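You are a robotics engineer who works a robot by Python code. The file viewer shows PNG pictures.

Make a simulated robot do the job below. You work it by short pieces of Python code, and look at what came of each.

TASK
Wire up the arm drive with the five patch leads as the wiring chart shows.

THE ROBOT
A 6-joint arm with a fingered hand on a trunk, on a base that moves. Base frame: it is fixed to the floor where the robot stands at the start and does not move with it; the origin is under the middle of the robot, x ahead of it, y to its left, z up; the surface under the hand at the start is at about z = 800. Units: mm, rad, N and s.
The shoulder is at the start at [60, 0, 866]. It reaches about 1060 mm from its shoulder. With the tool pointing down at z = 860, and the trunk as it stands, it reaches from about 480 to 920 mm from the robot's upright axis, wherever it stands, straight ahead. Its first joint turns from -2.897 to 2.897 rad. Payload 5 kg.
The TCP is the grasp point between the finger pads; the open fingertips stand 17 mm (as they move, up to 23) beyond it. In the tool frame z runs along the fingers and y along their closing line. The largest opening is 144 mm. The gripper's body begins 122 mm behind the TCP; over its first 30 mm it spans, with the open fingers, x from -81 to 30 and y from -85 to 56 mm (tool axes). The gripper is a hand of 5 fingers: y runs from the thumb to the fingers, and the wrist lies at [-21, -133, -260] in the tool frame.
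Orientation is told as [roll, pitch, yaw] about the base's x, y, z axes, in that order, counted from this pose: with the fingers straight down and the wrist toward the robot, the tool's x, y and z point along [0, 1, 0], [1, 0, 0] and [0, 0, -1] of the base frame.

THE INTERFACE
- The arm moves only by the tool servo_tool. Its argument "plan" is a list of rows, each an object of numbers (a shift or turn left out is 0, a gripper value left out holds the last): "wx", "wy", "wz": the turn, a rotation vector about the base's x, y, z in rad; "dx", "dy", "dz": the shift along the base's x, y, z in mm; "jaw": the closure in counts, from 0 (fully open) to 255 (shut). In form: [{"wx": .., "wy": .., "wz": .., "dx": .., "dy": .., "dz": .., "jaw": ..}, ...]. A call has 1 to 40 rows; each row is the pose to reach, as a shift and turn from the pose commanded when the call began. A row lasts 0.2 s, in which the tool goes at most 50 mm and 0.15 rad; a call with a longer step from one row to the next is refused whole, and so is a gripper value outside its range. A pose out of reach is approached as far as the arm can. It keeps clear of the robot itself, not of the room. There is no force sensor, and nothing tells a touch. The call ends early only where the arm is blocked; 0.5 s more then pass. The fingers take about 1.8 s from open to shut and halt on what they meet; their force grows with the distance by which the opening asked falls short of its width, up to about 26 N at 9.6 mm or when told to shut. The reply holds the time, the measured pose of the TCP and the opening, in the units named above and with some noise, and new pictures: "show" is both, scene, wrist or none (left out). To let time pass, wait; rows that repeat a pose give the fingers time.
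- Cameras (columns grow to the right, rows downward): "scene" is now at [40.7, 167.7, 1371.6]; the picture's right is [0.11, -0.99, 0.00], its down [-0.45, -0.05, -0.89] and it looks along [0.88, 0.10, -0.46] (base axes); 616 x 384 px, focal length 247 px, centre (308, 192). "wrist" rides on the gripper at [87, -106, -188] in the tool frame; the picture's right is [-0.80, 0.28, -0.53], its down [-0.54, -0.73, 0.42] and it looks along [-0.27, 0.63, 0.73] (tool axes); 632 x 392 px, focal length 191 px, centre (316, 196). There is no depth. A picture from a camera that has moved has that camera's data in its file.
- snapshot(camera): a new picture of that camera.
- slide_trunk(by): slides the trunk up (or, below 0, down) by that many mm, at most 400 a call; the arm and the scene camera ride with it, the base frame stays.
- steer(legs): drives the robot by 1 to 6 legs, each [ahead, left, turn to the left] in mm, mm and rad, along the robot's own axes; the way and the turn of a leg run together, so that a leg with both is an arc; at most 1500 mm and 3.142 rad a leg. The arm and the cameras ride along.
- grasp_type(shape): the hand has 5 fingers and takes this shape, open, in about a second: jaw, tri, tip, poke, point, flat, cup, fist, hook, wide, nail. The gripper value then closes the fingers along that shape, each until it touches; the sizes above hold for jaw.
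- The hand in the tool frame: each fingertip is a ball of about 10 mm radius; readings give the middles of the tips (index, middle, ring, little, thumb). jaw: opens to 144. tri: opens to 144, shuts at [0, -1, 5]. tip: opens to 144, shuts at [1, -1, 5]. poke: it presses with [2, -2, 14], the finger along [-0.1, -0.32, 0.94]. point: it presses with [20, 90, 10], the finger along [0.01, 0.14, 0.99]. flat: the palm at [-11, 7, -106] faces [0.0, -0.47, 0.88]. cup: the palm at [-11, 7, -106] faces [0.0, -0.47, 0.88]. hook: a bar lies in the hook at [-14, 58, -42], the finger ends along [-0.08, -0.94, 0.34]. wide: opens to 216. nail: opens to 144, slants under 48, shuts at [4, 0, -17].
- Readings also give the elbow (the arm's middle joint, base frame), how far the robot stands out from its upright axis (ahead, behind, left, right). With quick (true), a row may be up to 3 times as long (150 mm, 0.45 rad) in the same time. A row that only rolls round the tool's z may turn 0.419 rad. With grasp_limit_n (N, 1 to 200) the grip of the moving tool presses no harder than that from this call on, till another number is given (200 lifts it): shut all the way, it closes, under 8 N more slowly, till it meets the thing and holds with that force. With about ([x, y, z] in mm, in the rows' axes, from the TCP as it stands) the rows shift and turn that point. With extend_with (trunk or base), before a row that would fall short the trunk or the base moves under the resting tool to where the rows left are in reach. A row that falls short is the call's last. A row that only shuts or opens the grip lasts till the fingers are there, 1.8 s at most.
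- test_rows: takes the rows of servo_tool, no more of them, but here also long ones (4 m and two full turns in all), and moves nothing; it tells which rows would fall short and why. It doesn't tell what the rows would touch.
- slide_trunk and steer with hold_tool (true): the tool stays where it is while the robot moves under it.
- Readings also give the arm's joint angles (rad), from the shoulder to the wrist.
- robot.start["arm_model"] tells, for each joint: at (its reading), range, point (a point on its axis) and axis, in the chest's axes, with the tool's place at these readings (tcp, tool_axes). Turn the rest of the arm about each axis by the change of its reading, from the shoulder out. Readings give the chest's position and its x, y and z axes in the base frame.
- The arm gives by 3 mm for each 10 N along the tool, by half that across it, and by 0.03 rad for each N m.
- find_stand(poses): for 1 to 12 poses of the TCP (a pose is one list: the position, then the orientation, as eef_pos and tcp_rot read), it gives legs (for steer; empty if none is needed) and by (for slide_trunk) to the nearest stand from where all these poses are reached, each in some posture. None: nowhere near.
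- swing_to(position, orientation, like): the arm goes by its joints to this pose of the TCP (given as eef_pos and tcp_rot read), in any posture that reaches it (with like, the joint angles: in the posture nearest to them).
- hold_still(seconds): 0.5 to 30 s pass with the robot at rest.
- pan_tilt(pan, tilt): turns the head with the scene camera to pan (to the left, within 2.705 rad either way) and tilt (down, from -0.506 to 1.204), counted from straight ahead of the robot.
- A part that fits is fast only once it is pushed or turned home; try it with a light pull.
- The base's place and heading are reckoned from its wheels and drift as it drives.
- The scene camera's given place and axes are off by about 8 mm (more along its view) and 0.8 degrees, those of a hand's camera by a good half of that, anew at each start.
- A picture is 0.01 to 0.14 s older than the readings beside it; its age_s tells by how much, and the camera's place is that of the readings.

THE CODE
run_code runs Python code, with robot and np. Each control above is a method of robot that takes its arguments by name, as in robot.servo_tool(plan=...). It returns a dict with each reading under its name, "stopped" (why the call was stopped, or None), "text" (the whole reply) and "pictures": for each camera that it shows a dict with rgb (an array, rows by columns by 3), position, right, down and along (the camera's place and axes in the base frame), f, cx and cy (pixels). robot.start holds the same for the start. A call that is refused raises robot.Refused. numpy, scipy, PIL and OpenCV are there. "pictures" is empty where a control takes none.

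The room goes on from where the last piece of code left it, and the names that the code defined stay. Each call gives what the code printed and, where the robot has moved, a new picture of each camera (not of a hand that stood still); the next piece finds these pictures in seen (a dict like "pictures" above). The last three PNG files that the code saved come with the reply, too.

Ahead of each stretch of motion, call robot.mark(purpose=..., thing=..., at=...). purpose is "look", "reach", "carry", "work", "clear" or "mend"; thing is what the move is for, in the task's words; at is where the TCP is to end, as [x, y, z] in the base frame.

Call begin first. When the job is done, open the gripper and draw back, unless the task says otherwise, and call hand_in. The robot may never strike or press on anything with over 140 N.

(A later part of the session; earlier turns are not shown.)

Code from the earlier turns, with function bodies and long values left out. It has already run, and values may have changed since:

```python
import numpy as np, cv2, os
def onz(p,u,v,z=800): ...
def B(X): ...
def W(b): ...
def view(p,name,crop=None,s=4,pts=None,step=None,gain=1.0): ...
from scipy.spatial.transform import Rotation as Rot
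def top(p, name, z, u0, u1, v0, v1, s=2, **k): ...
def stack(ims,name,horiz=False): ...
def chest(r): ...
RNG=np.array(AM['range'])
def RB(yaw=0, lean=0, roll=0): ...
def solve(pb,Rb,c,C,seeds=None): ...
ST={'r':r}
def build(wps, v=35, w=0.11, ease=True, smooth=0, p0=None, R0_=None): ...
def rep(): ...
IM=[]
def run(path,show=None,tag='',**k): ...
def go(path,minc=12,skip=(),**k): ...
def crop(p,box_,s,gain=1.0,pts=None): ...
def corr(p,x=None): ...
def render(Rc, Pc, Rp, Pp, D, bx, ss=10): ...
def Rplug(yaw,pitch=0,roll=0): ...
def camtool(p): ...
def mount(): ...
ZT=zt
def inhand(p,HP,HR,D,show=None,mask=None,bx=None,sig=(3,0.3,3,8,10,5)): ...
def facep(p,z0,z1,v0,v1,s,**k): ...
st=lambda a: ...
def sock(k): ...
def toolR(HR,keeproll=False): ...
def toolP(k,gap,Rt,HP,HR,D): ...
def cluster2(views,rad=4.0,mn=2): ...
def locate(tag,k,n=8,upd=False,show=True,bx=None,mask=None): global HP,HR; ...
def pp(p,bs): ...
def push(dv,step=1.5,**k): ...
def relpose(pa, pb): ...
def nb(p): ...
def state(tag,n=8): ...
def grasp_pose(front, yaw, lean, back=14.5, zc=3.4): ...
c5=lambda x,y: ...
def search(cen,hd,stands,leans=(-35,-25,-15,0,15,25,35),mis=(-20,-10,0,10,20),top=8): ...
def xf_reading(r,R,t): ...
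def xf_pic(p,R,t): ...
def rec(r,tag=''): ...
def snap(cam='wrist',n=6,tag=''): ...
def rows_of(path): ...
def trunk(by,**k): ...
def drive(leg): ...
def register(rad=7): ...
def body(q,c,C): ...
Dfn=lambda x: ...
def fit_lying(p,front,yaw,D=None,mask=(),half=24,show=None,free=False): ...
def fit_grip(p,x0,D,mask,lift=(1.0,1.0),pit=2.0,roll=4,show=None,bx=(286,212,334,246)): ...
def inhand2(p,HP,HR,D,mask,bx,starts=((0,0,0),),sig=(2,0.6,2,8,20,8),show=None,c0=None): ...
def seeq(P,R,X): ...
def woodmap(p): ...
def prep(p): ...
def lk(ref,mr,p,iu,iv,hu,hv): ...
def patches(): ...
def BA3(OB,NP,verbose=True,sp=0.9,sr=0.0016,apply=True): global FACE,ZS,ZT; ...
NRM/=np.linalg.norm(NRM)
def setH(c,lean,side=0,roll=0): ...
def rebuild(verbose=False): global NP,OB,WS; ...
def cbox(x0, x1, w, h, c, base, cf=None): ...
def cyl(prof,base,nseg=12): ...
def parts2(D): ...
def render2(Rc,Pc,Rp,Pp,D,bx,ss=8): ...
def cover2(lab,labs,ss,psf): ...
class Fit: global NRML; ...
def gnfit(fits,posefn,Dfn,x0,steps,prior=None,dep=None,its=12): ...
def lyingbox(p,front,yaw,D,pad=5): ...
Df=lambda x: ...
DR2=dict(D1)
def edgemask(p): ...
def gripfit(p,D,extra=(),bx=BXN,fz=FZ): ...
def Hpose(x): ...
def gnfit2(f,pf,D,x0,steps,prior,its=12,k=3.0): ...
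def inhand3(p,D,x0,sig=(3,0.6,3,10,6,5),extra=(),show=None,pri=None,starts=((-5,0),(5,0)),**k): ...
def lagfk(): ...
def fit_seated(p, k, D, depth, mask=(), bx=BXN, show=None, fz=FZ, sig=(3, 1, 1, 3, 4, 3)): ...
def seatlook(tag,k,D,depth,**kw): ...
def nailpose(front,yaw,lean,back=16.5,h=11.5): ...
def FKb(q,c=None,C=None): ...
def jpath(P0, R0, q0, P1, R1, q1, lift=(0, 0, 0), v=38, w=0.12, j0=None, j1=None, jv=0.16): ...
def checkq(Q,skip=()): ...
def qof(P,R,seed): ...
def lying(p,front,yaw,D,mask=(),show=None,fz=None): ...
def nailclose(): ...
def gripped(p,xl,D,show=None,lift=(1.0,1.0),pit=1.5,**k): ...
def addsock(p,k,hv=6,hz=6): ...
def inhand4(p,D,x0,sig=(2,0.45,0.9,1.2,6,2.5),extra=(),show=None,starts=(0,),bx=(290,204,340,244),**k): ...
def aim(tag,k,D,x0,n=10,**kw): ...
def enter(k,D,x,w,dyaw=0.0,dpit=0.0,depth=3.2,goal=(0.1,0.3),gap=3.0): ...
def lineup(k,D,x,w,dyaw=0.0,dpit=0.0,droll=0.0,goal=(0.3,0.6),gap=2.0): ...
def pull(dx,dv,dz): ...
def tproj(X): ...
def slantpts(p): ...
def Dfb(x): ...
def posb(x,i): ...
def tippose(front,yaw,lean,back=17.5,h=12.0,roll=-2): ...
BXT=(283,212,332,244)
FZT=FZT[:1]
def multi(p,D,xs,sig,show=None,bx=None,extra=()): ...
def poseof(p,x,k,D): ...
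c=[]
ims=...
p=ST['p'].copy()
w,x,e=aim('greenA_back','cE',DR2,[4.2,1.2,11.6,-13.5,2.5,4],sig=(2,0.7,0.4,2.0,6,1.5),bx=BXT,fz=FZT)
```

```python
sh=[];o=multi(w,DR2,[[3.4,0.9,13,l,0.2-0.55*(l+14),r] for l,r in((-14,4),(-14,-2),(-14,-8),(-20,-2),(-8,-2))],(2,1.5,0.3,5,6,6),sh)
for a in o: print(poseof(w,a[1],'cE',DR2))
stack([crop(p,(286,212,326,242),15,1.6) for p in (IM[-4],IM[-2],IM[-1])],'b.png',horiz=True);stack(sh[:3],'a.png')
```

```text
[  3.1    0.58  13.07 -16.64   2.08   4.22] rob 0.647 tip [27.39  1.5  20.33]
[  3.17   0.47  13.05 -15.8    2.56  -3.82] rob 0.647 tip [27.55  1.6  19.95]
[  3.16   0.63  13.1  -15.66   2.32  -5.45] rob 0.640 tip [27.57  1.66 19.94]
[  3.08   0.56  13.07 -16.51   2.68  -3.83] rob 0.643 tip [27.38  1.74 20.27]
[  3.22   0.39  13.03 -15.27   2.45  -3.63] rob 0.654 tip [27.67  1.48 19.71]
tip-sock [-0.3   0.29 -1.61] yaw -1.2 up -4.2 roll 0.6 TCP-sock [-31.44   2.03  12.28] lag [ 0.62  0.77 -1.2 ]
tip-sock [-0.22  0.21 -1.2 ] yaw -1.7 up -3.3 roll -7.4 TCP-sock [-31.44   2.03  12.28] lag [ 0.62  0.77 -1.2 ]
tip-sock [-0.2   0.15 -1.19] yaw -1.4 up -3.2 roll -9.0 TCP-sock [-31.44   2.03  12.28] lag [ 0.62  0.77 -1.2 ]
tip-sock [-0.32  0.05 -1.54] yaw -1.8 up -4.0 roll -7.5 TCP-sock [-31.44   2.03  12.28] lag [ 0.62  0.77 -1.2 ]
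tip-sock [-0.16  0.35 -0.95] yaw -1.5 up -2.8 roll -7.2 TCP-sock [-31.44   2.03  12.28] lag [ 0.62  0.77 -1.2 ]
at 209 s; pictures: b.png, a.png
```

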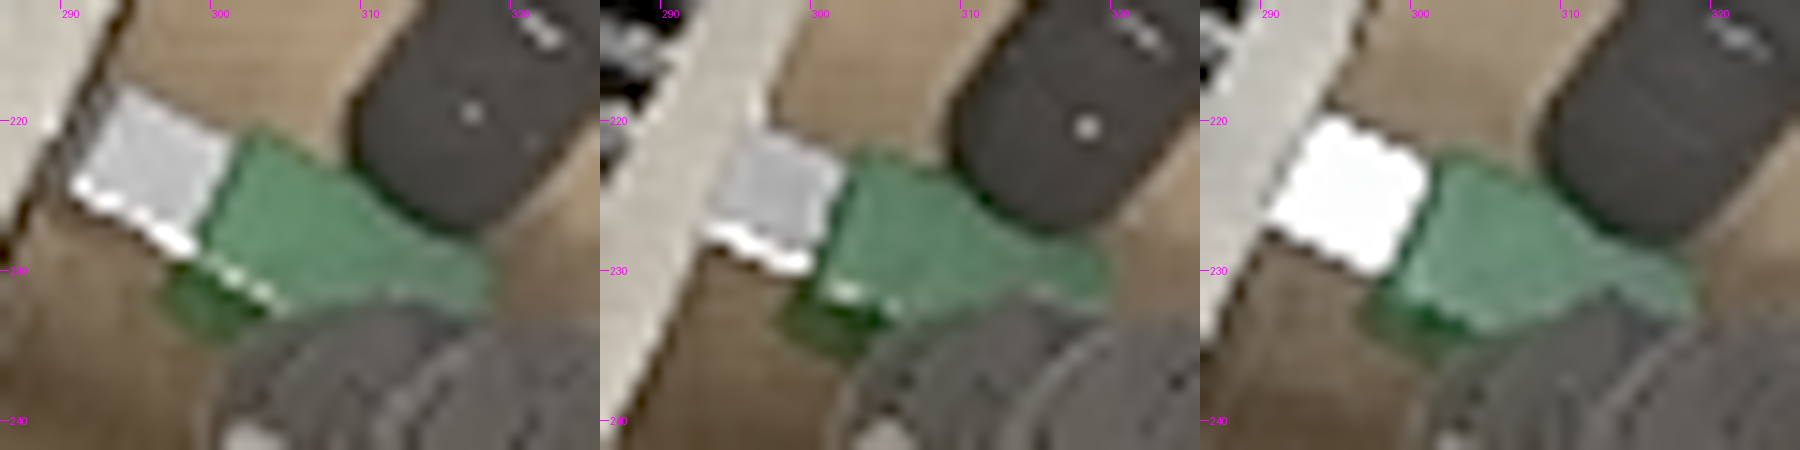

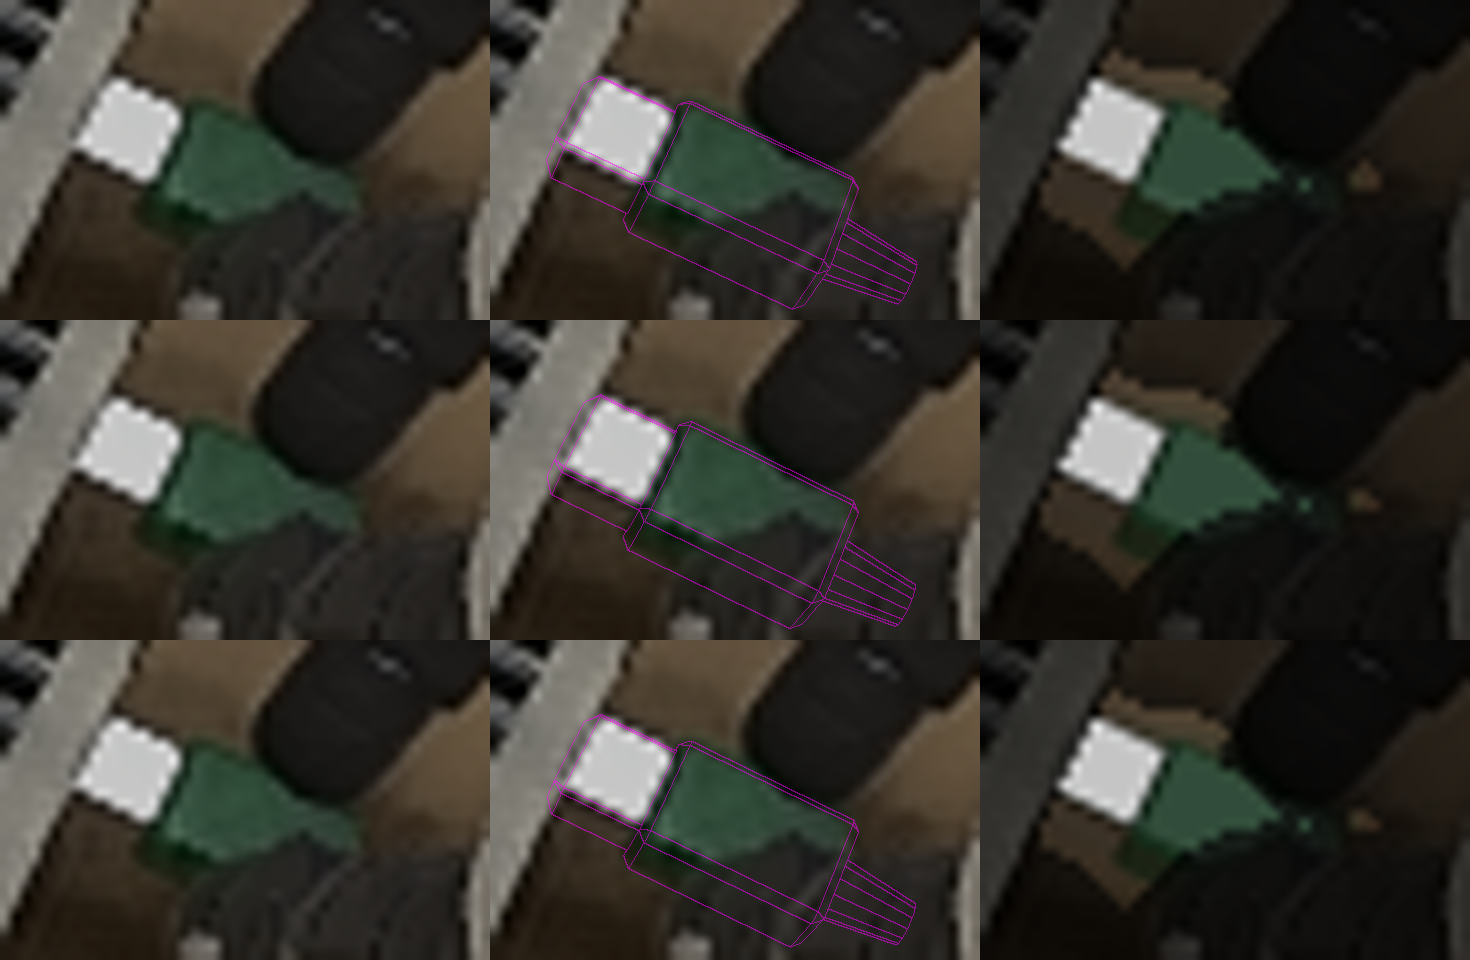

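```python
xh=np.array([2.9,0.9,13.6,-15.3,2.2,-4.5]);print(poseof(w,xh,'cE',DR2))
tp,tR=camtool(w);P_,R_=Hpose(xh);tip=tp+tR@(P_+R_[:,0]*DR2['nl']);dR=Rot.from_euler('zyx',[-0.5,-3,7],degrees=True).as_matrix();Rn=dR@ST['R']
end=ST['p']+(sock('cE')+[0,0.0,0.7]-tip)+(tip-tp)-dR@(tip-tp)-NRM*1.8
print(end-ST['p'])
run(build([(end,Rn,255,2.0)],w=0.045,ease=False))
w,x,e=aim('greenA_near3','cE',DR2,xh,sig=(2,1.0,0.3,2.0,6,4),bx=BXT,fz=FZT)
```

```text
tip-sock [-0.34 -0.09 -1.56] yaw -1.3 up -2.8 roll -8.1 TCP-sock [-31.44   2.03  12.28] lag [ 0.62  0.77 -1.2 ]
[-2.12 -1.13  0.81]
t 210.5 pos [ 683.43 -108.47  856.3 ] err [-1.54  1.16  0.56] rot err(deg) [  8.74  -7.6  -90.63] w 13.3 q [-0.812, 0.826, 0.0, 1.573, -1.007, 1.346, 2.487]
BA [ 684.85 -108.38  855.34] BA-cmd [-0.12  1.25 -0.4 ] eef-cmd [-1.54  1.16  0.56] rot [-0.35 -0.04 -0.17] obs 72 w 13.3 [2.0, 9.3, 2.9] [2.0, -7.7, 2.3]
 fit [ 4.31  1.91 13.52 -8.96 -2.17 -4.48] rob 0.86
held tip-sock [-2.62  0.38  1.35] yaw -1.9 up -0.3 roll -1.2
refit tip-sock [-1.42  1.12  4.65] yaw 2.1 up 6.3 roll -1.4
at 211 s; pictures: scene, wrist, a.png
```

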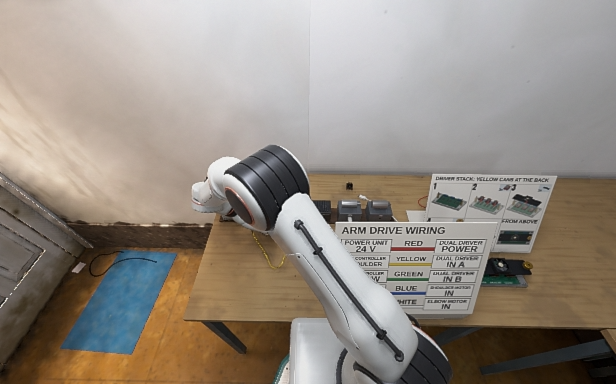

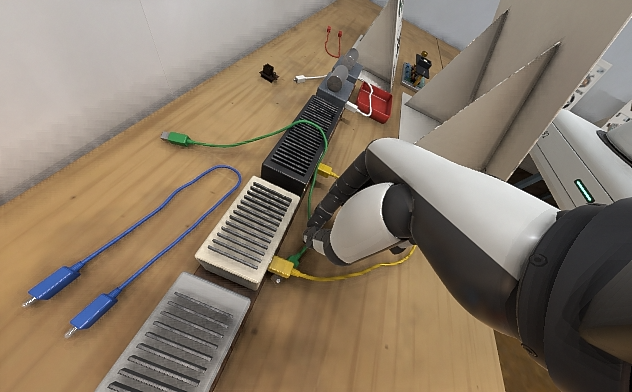

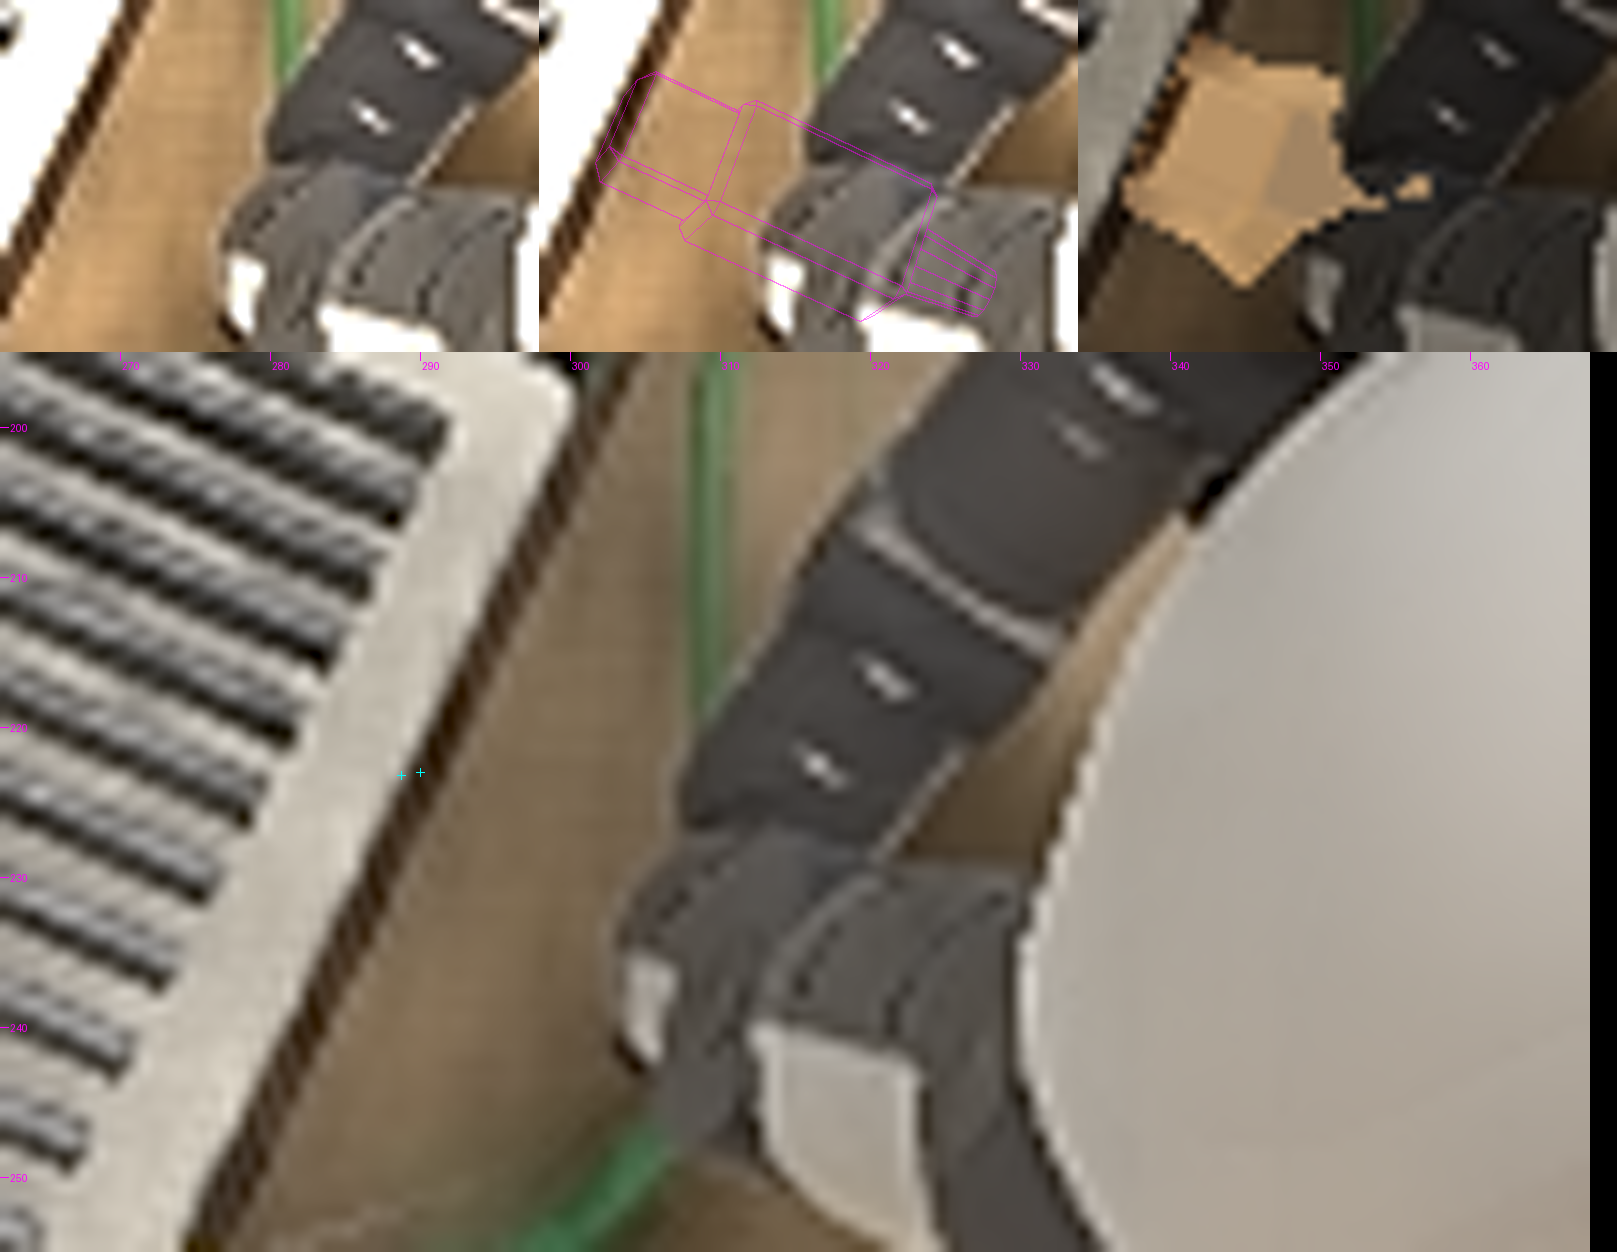

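```python
view(w,'a.png',(240,215,345,310),12,gain=1.5)
top(w,'b.png',806,620,1000,60,-400,s=3,gain=1.3)
print(ST['r']['joint angles'],ST['p'])
```

```text
[-0.812, 0.826, 0.0, 1.573, -1.007, 1.346, 2.487] [ 684.97 -109.63  855.74]
at 211 s; pictures: a.png, b.png
```

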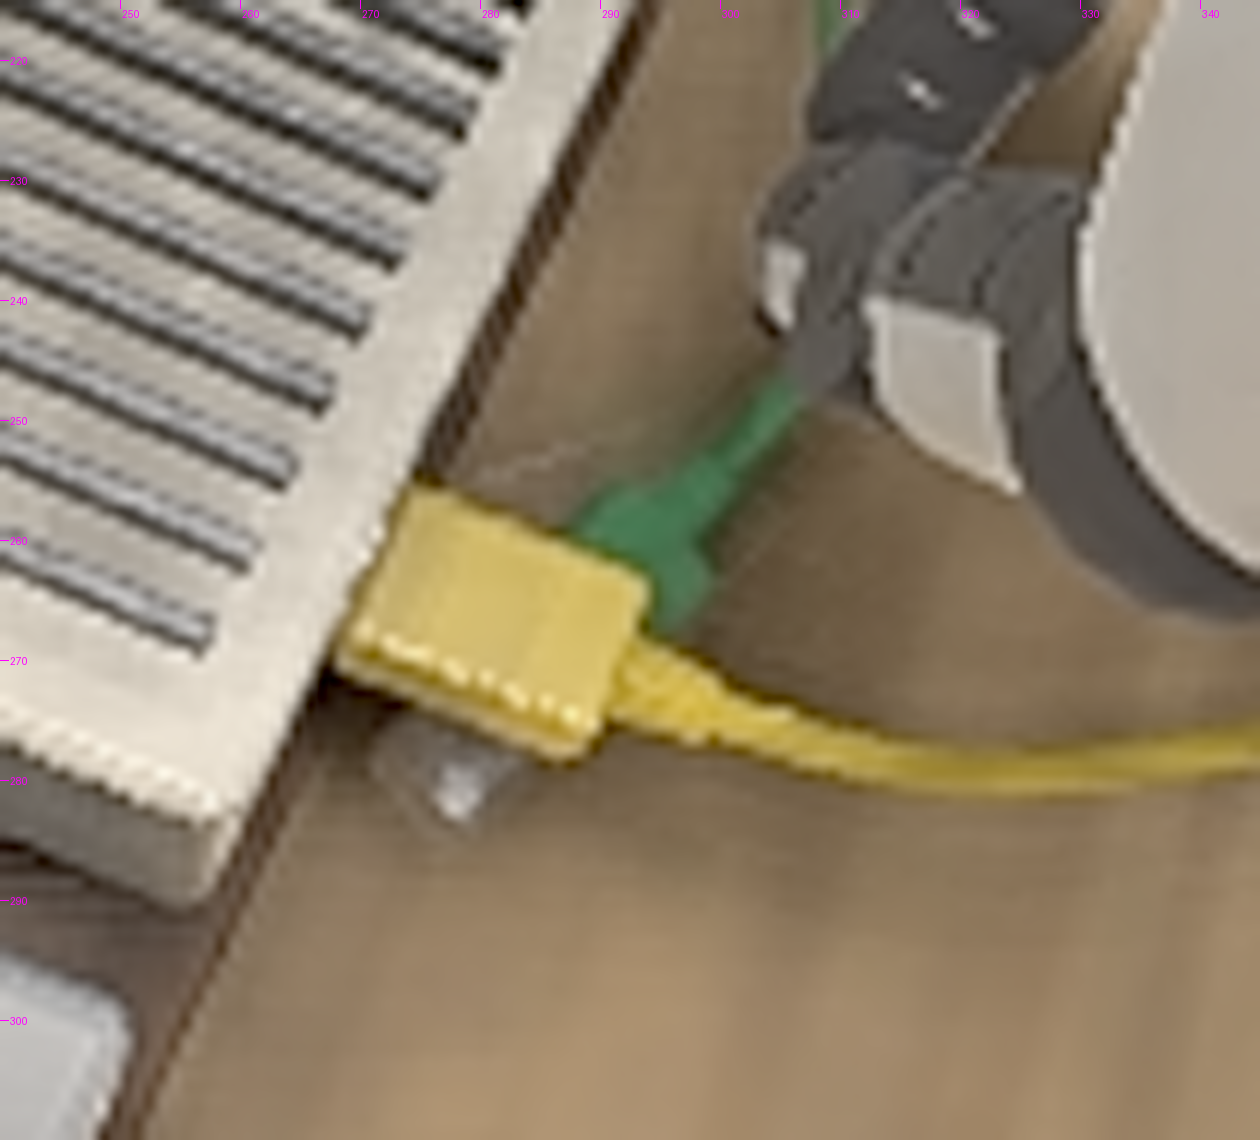

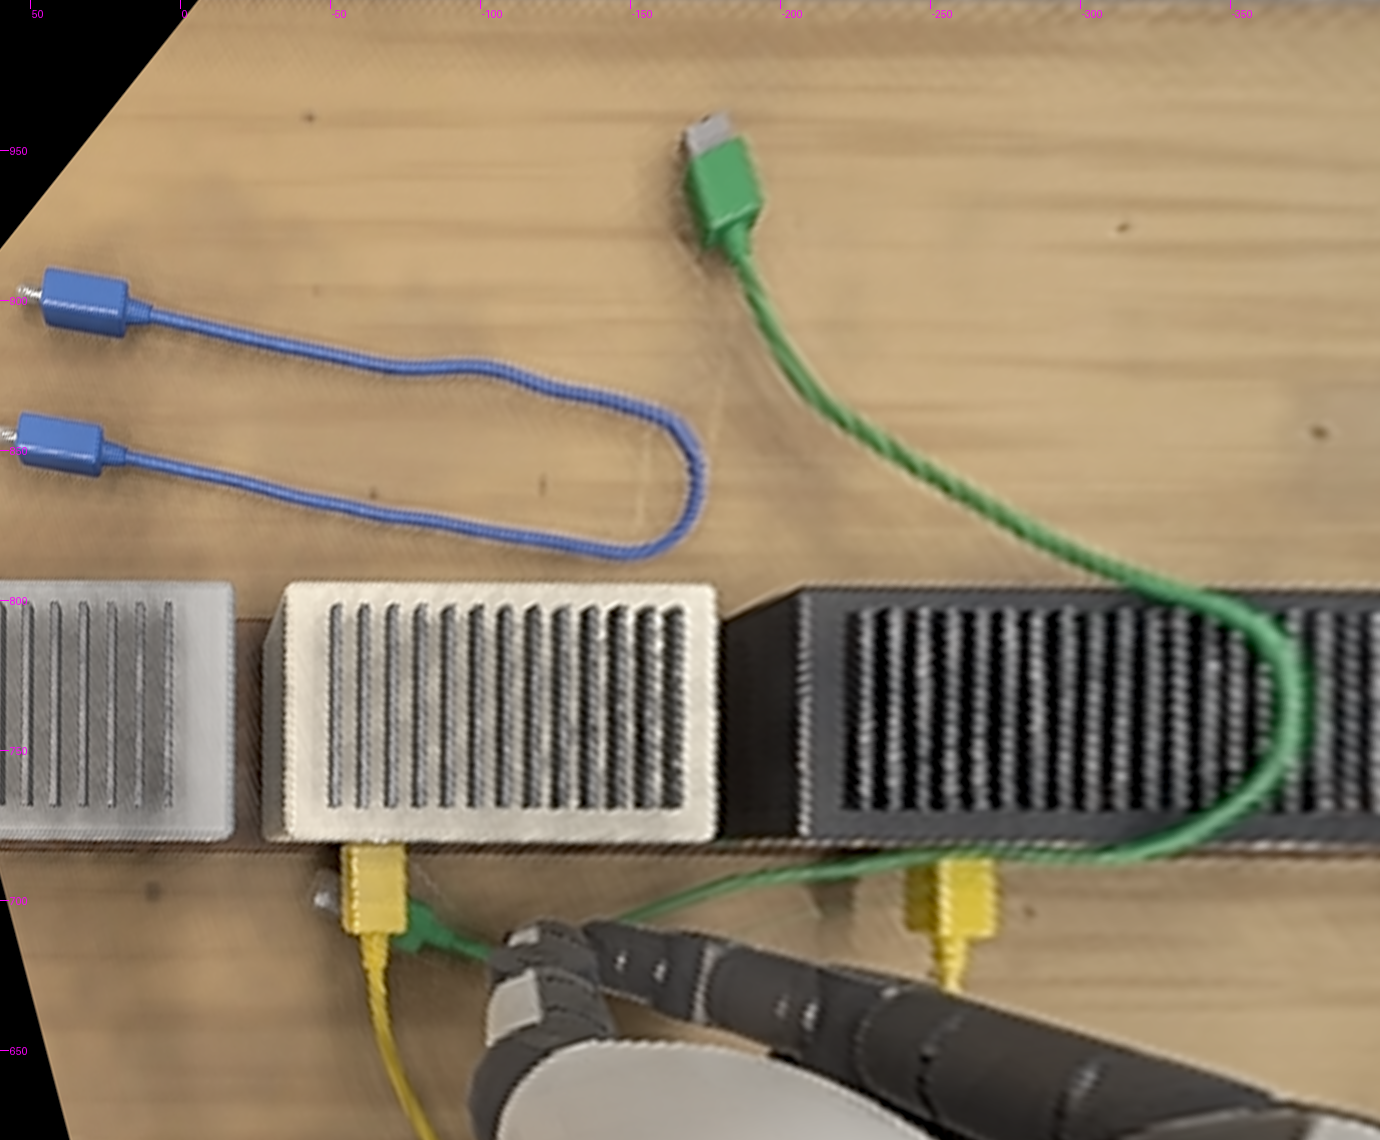

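```python
view(w,'a.png',(150,118,215,158),22,gain=1.2)
q=corr(w);f=Fit(w['rgb'],lyingbox(w,(948,-175),15,DR2,7),(),1.0,8,(0.35,0.2));sh=[]
for rl in (0,90,30,-30):
    hz=(DR2['H']*abs(np.cos(np.radians(rl)))+DR2['W']*abs(np.sin(np.radians(rl))))/2
    pf=lambda x:(q['Rb'],q['Pb'],Rplug(x[2],x[3],x[4]),np.array([x[0],x[1],ZT+hz]));x0=np.array([948,-175,15,0,rl],float)
    x,Cv,_=gnfit2(f,pf,DR2,x0,[.3,.3,1,1,2],(x0,[6,6,10,6,10]),its=12);print(x,f.rob);sh.append(f.show(pf(x),DR2,9))
stack(sh,'b.png')
```

```text
[ 946.7  -176.78   12.8     4.98  -18.02] 0.8346820113046816
[ 946.28 -177.08   13.27    3.07   58.76] 0.9047734014674862
[ 946.6  -176.45   19.16   -2.41   39.66] 0.9346360634015138
[ 943.93 -174.74   11.09    6.56  -26.17] 0.8114640252283862
at 211 s; pictures: a.png, b.png
```

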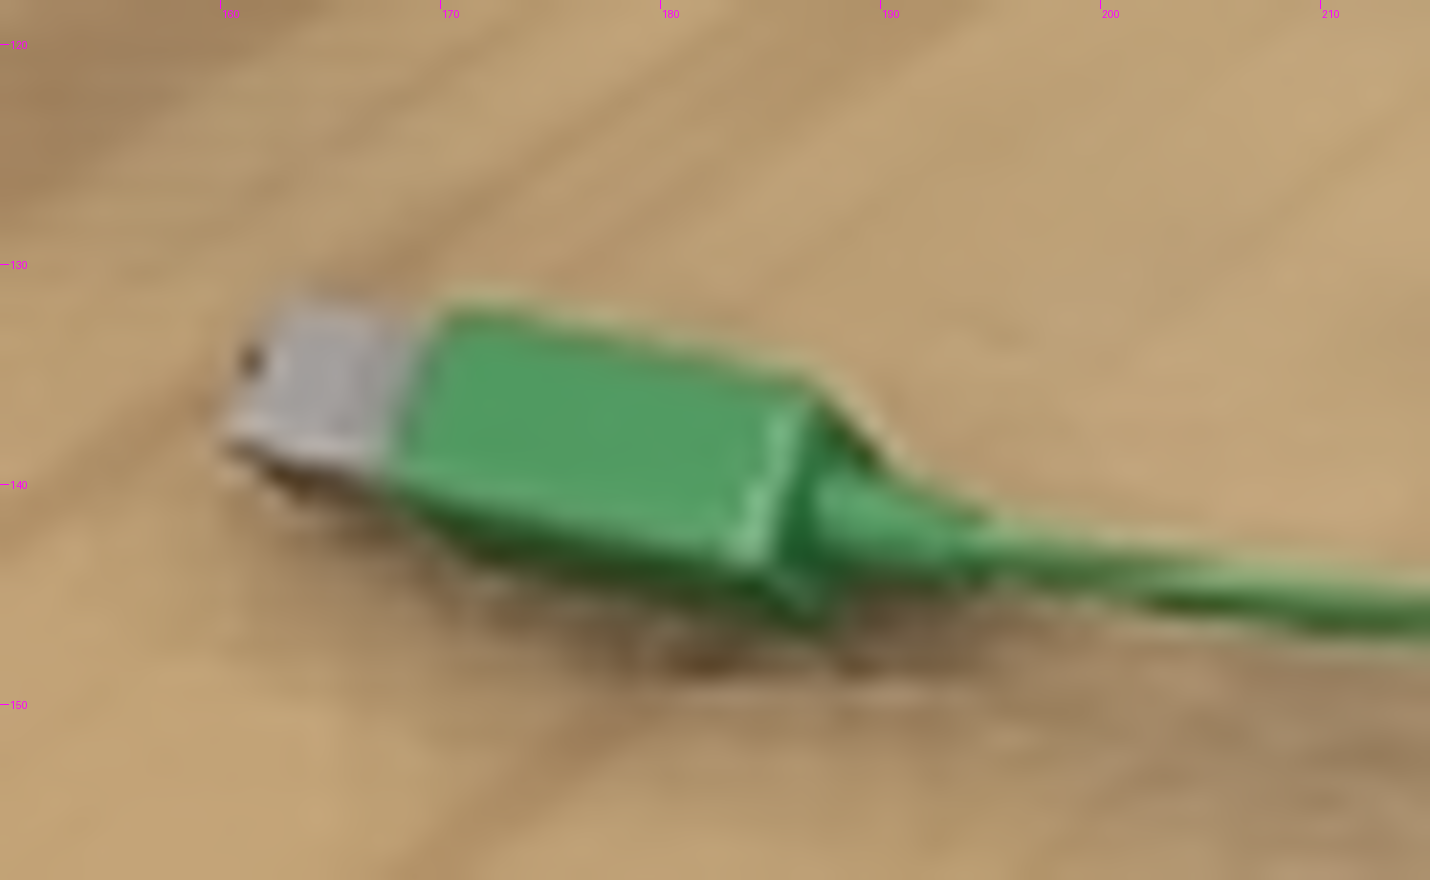

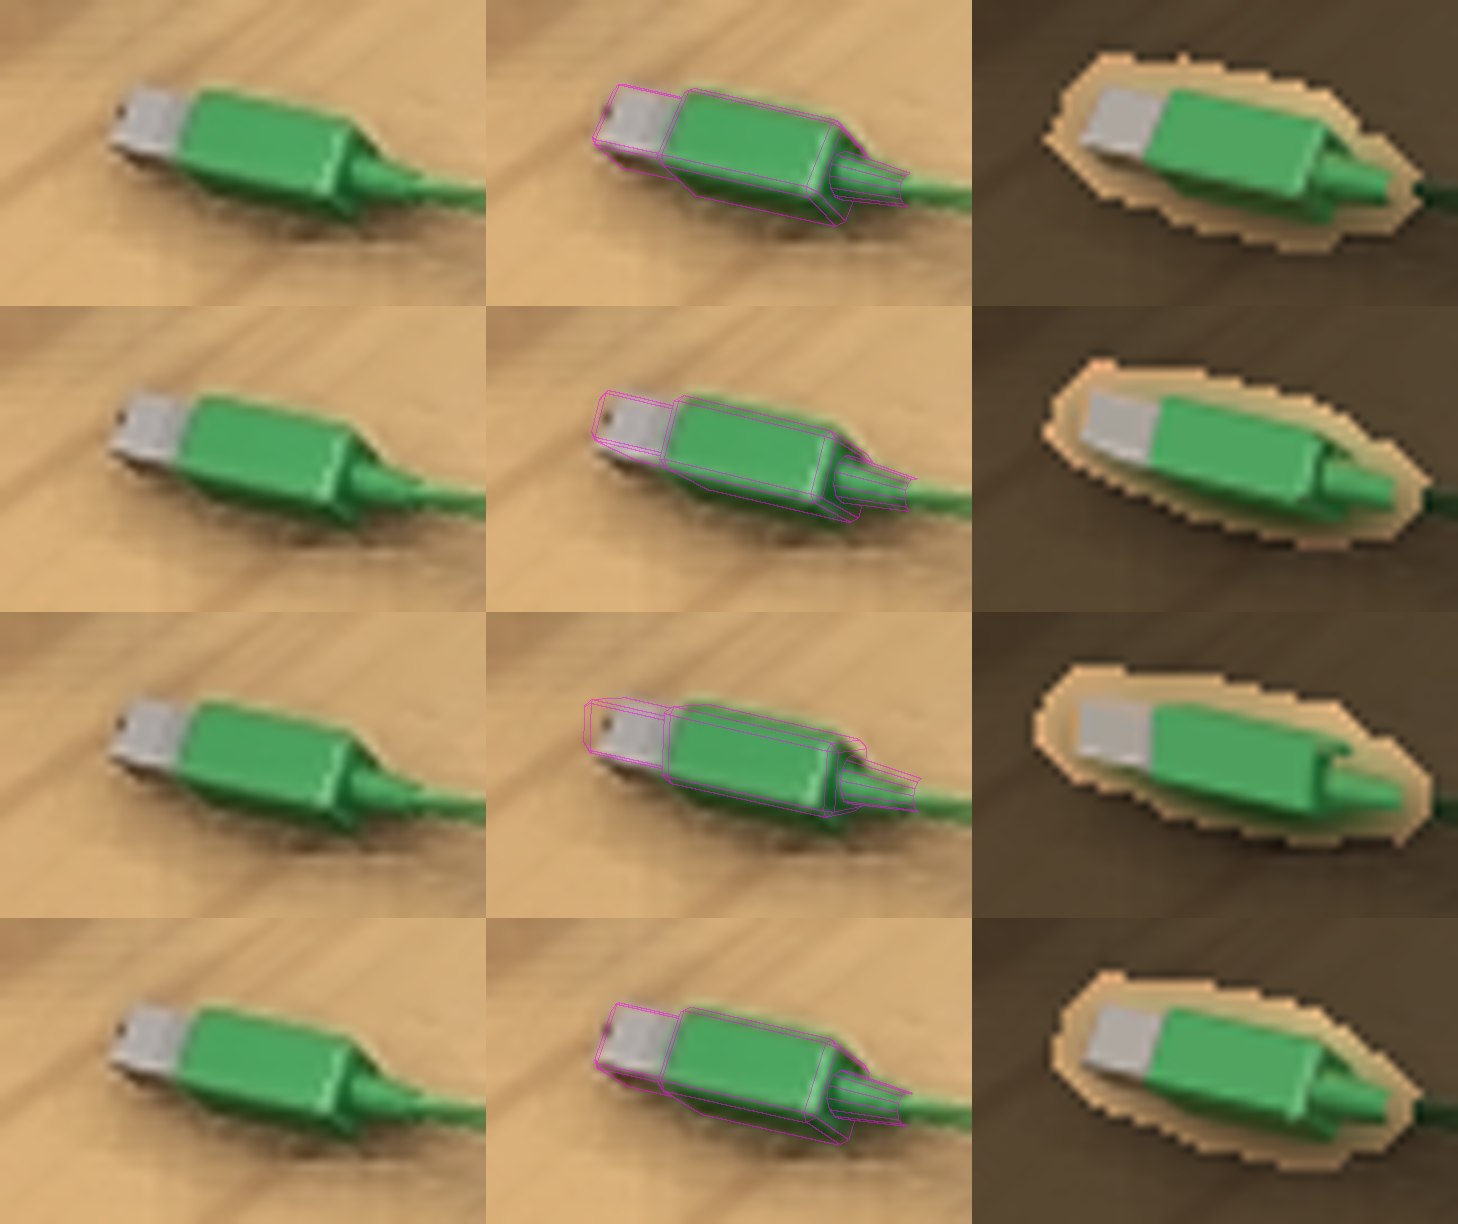

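```python
mk=[[(273,252.5),(297,261),(297,265.5),(312,272),(312,283),(292,277),(289,280.5),(265,272)],[(303,235),(303,251),(330,260),(330,235)]]
f=Fit(w['rgb'],(266,244,308,292),mk,1.0,8,(0.35,0.2));sh=[]
for rl in (0,90,30,-30):
    hz=(DR2['H']*abs(np.cos(np.radians(rl)))+DR2['W']*abs(np.sin(np.radians(rl))))/2
    pf=lambda x:(q['Rb'],q['Pb'],Rplug(x[2],x[3],x[4]),np.array([x[0],x[1],ZT+hz]));x0=np.array([698,-56,73,0,rl],float)
    x,Cv,_=gnfit2(f,pf,DR2,x0,[.3,.3,1,1,2],(x0,[6,6,10,3,6]),its=12);print(x,f.rob);sh.append(f.show(pf(x),DR2,9))
stack(sh[:2],'b.png')
for px,zs in(((306,248),(803,807)),((309.3,217),(803,812,820)),((309.5,197),(810,820,835)),((315,175),(830,850))):
    print(px,[np.round(B(onz(q,*px,z))).tolist() for z in zs])
print(q['Pb'])
```

```text
[697.24 -56.01  73.94  -3.68   9.49] 0.968221993348063
[697.31 -55.89  74.17  -3.72 102.1 ] 0.8984458253530145
[696.08 -55.93  73.85  -0.1   36.27] 0.9260072808057828
[698.09 -56.14  72.6   -5.76 -34.01] 1.0043958663283736
(306, 248) [[681.0, -103.0, 803.0], [682.0, -102.0, 807.0]]
(309.3, 217) [[694.0, -152.0, 803.0], [694.0, -147.0, 812.0], [695.0, -143.0, 820.0]]
(309.5, 197) [[707.0, -183.0, 810.0], [707.0, -176.0, 820.0], [708.0, -166.0, 835.0]]
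(315, 175) [[714.0, -215.0, 830.0], [714.0, -197.0, 850.0]]
[ 718.13   -1.74 1073.29]
at 211 s; pictures: b.png
```

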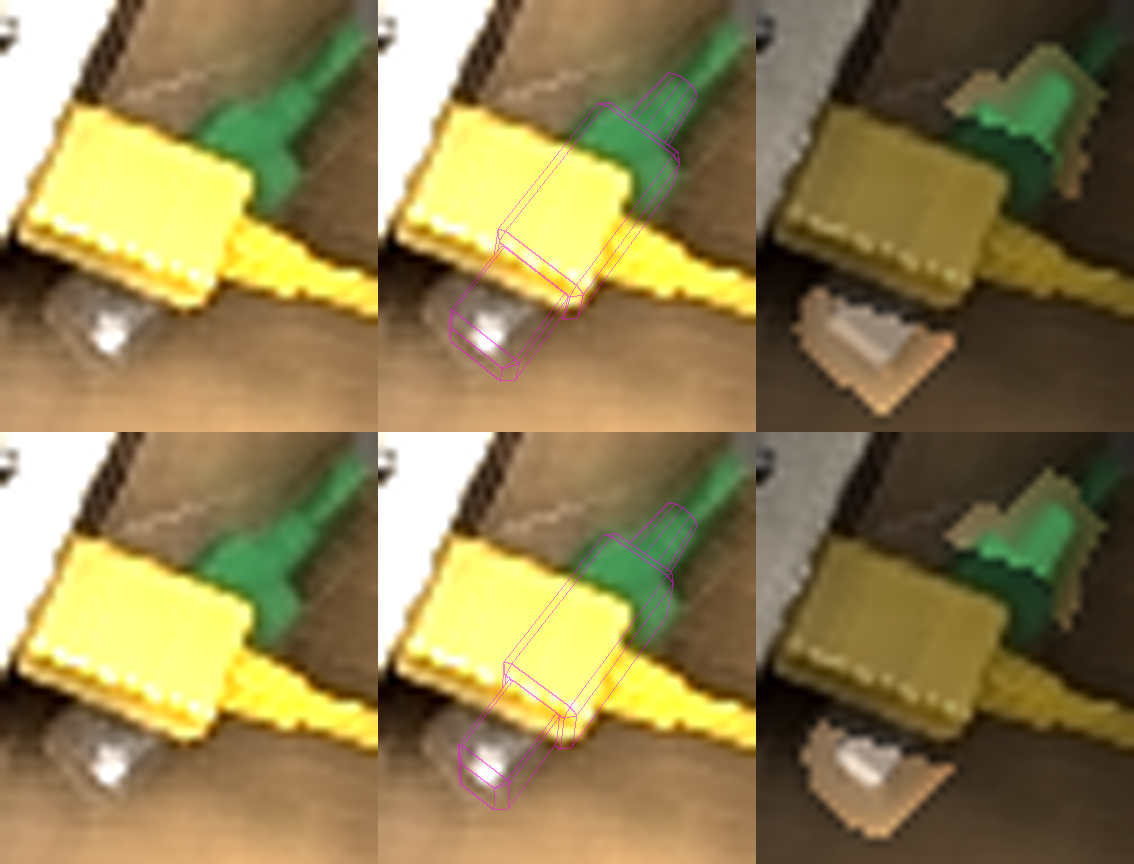

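```python
Rd=RB(0,-14,-1)
robot.mark(purpose='mend',thing='green lead: draw the dropped plug out from under the yellow one',at=W([598,-160,818]).tolist())
path=build([((697,-117,838),Rd,250,10),((698,-119,821),Rd,250,8),((696,-120,818),Rd,250,4),((670,-130,818),Rd,250,10),((600,-160,818),Rd,250,16)],w=0.08,smooth=0,ease=False)
for a,b,c in path: print(np.round(a),end=' ')
go(path,minc=3)
w=snap('wrist',6,'green_drag');rebuild();top(w,'b.png',806,540,800,0,-300,s=3.5,gain=1.3)
```

```text
[ 690. -113.  848.] [ 695. -116.  840.] [ 697. -118.  832.] [ 698. -119.  825.] [ 697. -120.  819.] [ 690. -122.  818.] [ 681. -126.  818.] [ 672. -129.  818.] [ 658. -135.  818.] [ 644. -141.  818.] [ 629. -148.  818.] [ 615. -154.  818.] [ 600. -160.  818.] rows 13 maxdq 0.06 qend [-0.88  0.78  0.    1.83 -1.01  1.26  2.67] bad [] {'dev': (8, 'hand', 2)}
t 214.1 pos [ 599.96 -158.65  818.5 ] err [-0.04  1.35  0.5 ] rot err(deg) [  7.5  -14.97 -90.05] w 0.0 q [-0.883, 0.782, 0.0, 1.831, -1.012, 1.257, 2.686]
at 214 s; pictures: scene, wrist, b.png
```

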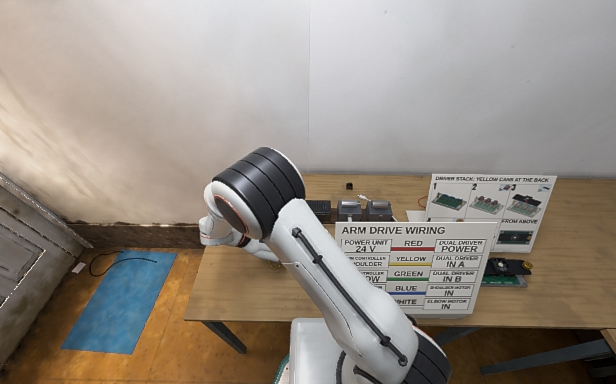

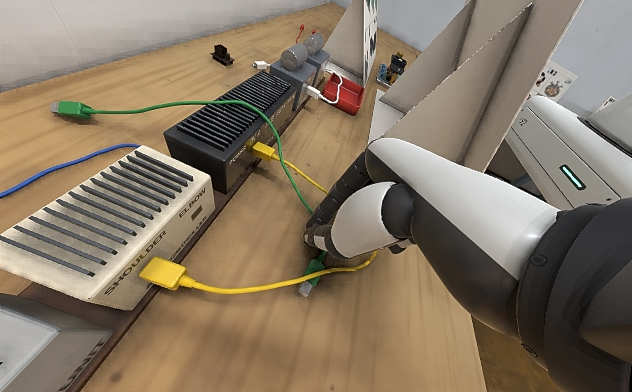

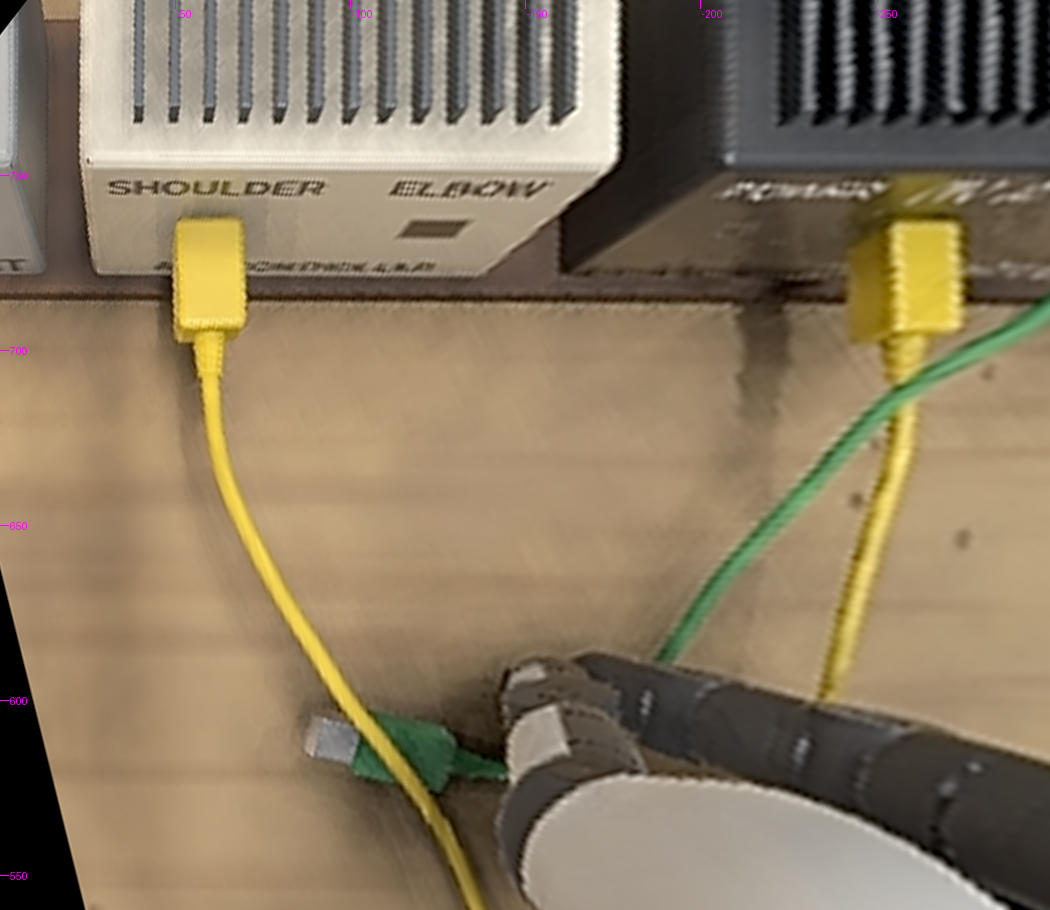

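```python
c_,C_=chest(ST['r'])
for yw in (40,55,70,80,90):
    for ln in (-16,-25):
        P_,R_=nailpose((585,-140),yw,ln,back=17,h=11.3);print(yw,ln,[np.round(a,2).tolist() for a in solve(P_,R_,c_,C_)])
print(RNG.T)
top(IM[[i for i,p in enumerate(IM) if p['tag']=='greenA_near'][0]],'a.png',803,450,720,0,-300,s=3,gain=1.3)
s=[p for p in IM if p['cam']=='scene'][-1]
```

```text
40 -16 [[-0.94, 0.67, 0.0, 2.22, 1.98, -0.82, 0.27], [-0.94, 0.67, 0.0, 2.22, -1.59, 0.82, 2.99]]
40 -25 [[-0.96, 0.69, 0.0, 2.29, -1.88, 0.86, -2.93], [-0.96, 0.69, 0.0, 2.29, 1.72, -0.86, 0.67]]
55 -16 [[-0.87, 0.64, 0.0, 2.32, 1.54, -0.74, 0.36]]
55 -25 [[-0.86, 0.67, 0.0, 2.4, -2.33, 0.84, -2.79], [-0.86, 0.67, 0.0, 2.4, 1.25, -0.84, 0.79]]
70 -16 [[-0.76, 0.62, 0.0, 2.4, 1.07, -0.71, 0.47]]
70 -25 [[-0.71, 0.66, 0.0, 2.46, 0.8, -0.86, 0.87], [-0.71, 0.66, 0.0, 2.46, -2.8, 0.86, -2.73]]
80 -16 [[-0.68, 0.61, 0.0, 2.42, 0.76, -0.7, 0.53], [-0.68, 0.61, 0.0, 2.42, -2.74, 0.7, -2.97]]
80 -25 [[-0.6, 0.66, 0.0, 2.47, 0.5, -0.87, 0.88]]
90 -16 [[-0.58, 0.61, 0.0, 2.42, 0.45, -0.69, 0.58]]
90 -25 [[-0.49, 0.66, 0.0, 2.45, 0.2, -0.85, 0.88]]
[[-2.86 -1.47  0.    0.03 -2.86 -2.86 -3.  ]
 [ 2.86  2.06  0.    2.57  2.86  2.86  3.  ]]
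at 214 s; pictures: a.png
```

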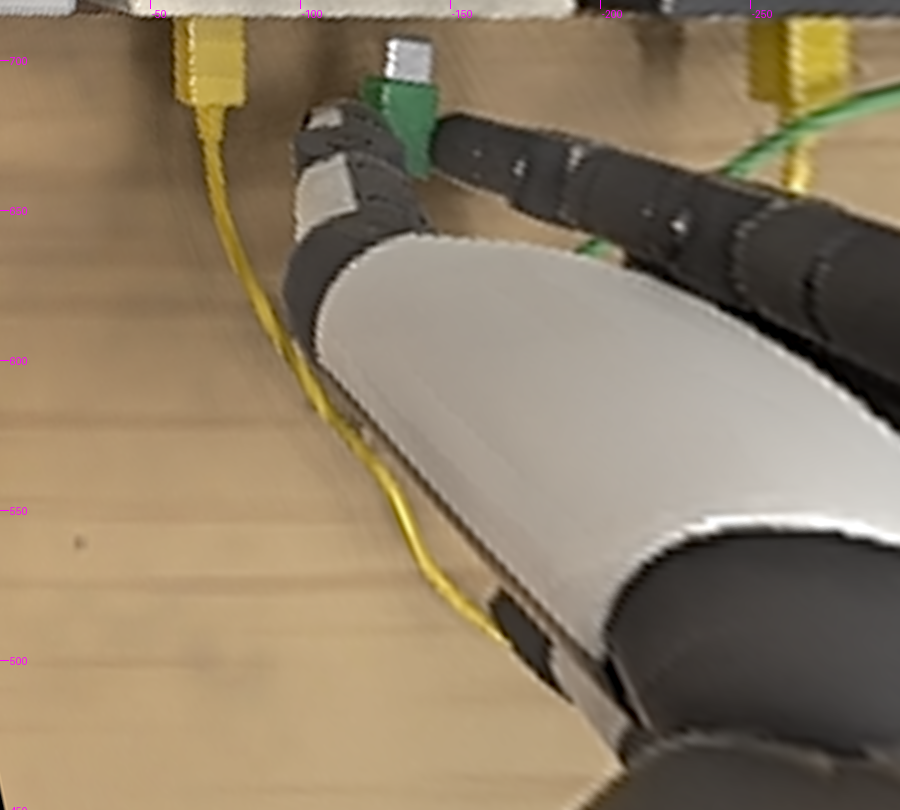

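```python
for dz in (0,-100,-200):
    for yw,ln in ((60,-10),(80,-10),(60,-16),(80,-16),(70,-4)):
        P_,R_=nailpose((590,-140),yw,ln,back=17,h=11.3);print(dz,yw,ln,[np.round(a,2).tolist() for a in solve(P_,R_,c_+[0,0,dz],C_)])
```

```text
0 60 -10 [[-0.84, 0.63, 0.0, 2.28, 1.63, -0.7, 0.09], [-0.84, 0.63, 0.0, 2.28, -1.88, 0.7, 2.88]]
0 80 -10 [[-0.71, 0.6, 0.0, 2.37, 1.0, -0.63, 0.24]]
0 60 -16 [[-0.83, 0.63, 0.0, 2.34, 1.39, -0.72, 0.39]]
0 80 -16 [[-0.67, 0.61, 0.0, 2.41, 0.75, -0.69, 0.52], [-0.67, 0.61, 0.0, 2.41, -2.74, 0.69, -2.97]]
0 70 -4 [[-0.81, 0.62, 0.0, 2.27, 1.59, -0.66, -0.13], [-0.81, 0.62, 0.0, 2.27, -1.89, 0.66, 2.67]]
-100 60 -10 [[-0.84, 0.33, 0.0, 2.35, 1.97, -0.71, -0.32], [-0.84, 0.33, 0.0, 2.35, -1.54, 0.71, 2.46]]
-100 80 -10 [[-0.71, 0.28, 0.0, 2.43, 1.4, -0.47, -0.29], [-0.71, 0.28, 0.0, 2.43, -1.98, 0.47, 2.61]]
-100 60 -16 [[-0.83, 0.31, 0.0, 2.41, 1.73, -0.66, -0.06], [-0.83, 0.31, 0.0, 2.41, -1.75, 0.66, 2.74]]
-100 80 -16 [[-0.67, 0.27, 0.0, 2.49, -2.35, 0.46, 2.99], [-0.67, 0.27, 0.0, 2.49, 1.03, -0.46, 0.08]]
-100 70 -4 [[-0.81, 0.32, 0.0, 2.33, 1.96, -0.67, -0.56], [-0.81, 0.32, 0.0, 2.33, -1.53, 0.67, 2.23]]
-200 60 -10 [[-0.84, 0.08, 0.0, 2.33, 2.33, -0.83, -0.69], [-0.84, 0.08, 0.0, 2.33, -1.25, 0.83, 2.01]]
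-200 80 -10 [[-0.71, 0.0, 0.0, 2.41, 2.09, -0.49, -1.03], [-0.71, 0.0, 0.0, 2.42, -1.3, 0.49, 1.86]]
-200 60 -16 [[-0.83, 0.04, 0.0, 2.4, 2.17, -0.73, -0.55], [-0.83, 0.04, 0.0, 2.4, -1.35, 0.73, 2.22]]
-200 80 -16 [[-0.67, -0.03, 0.0, 2.47, 1.85, -0.36, -0.83], [-0.66, -0.03, 0.0, 2.47, -1.48, 0.36, 2.13]]
-200 70 -4 [[-0.81, 0.08, 0.0, 2.31, 2.34, -0.79, -0.96], [-0.81, 0.08, 0.0, 2.31, -1.21, 0.79, 1.77]]
at 214 s; pictures: none, as the robot has not moved
```

```python
robot.mark(purpose='mend',thing='green lead: draw the dropped plug clear of the yellow cord',at=W([590,-202,818]).tolist())
path=build([((596,-172,818),Rd,250,7),((589,-202,818),Rd,250,11)],ease=False)
go(path,minc=3)
w=snap('wrist',6,'green_drag2');rebuild();top(w,'b.png',806,500,760,0,-300,s=3.5,gain=1.3)
```

```text
rows 5 maxdq 0.03 qend [-0.84  0.72  0.    1.96 -1.03  1.18  2.74] bad [] {}
t 215.5 pos [ 587.75 -201.72  817.7 ] err [-1.25  0.28 -0.3 ] rot err(deg) [  7.24 -14.7  -90.  ] w 0.0 q [-0.845, 0.719, 0.0, 1.967, -1.033, 1.175, 2.747]
at 216 s; pictures: scene, wrist, b.png
```

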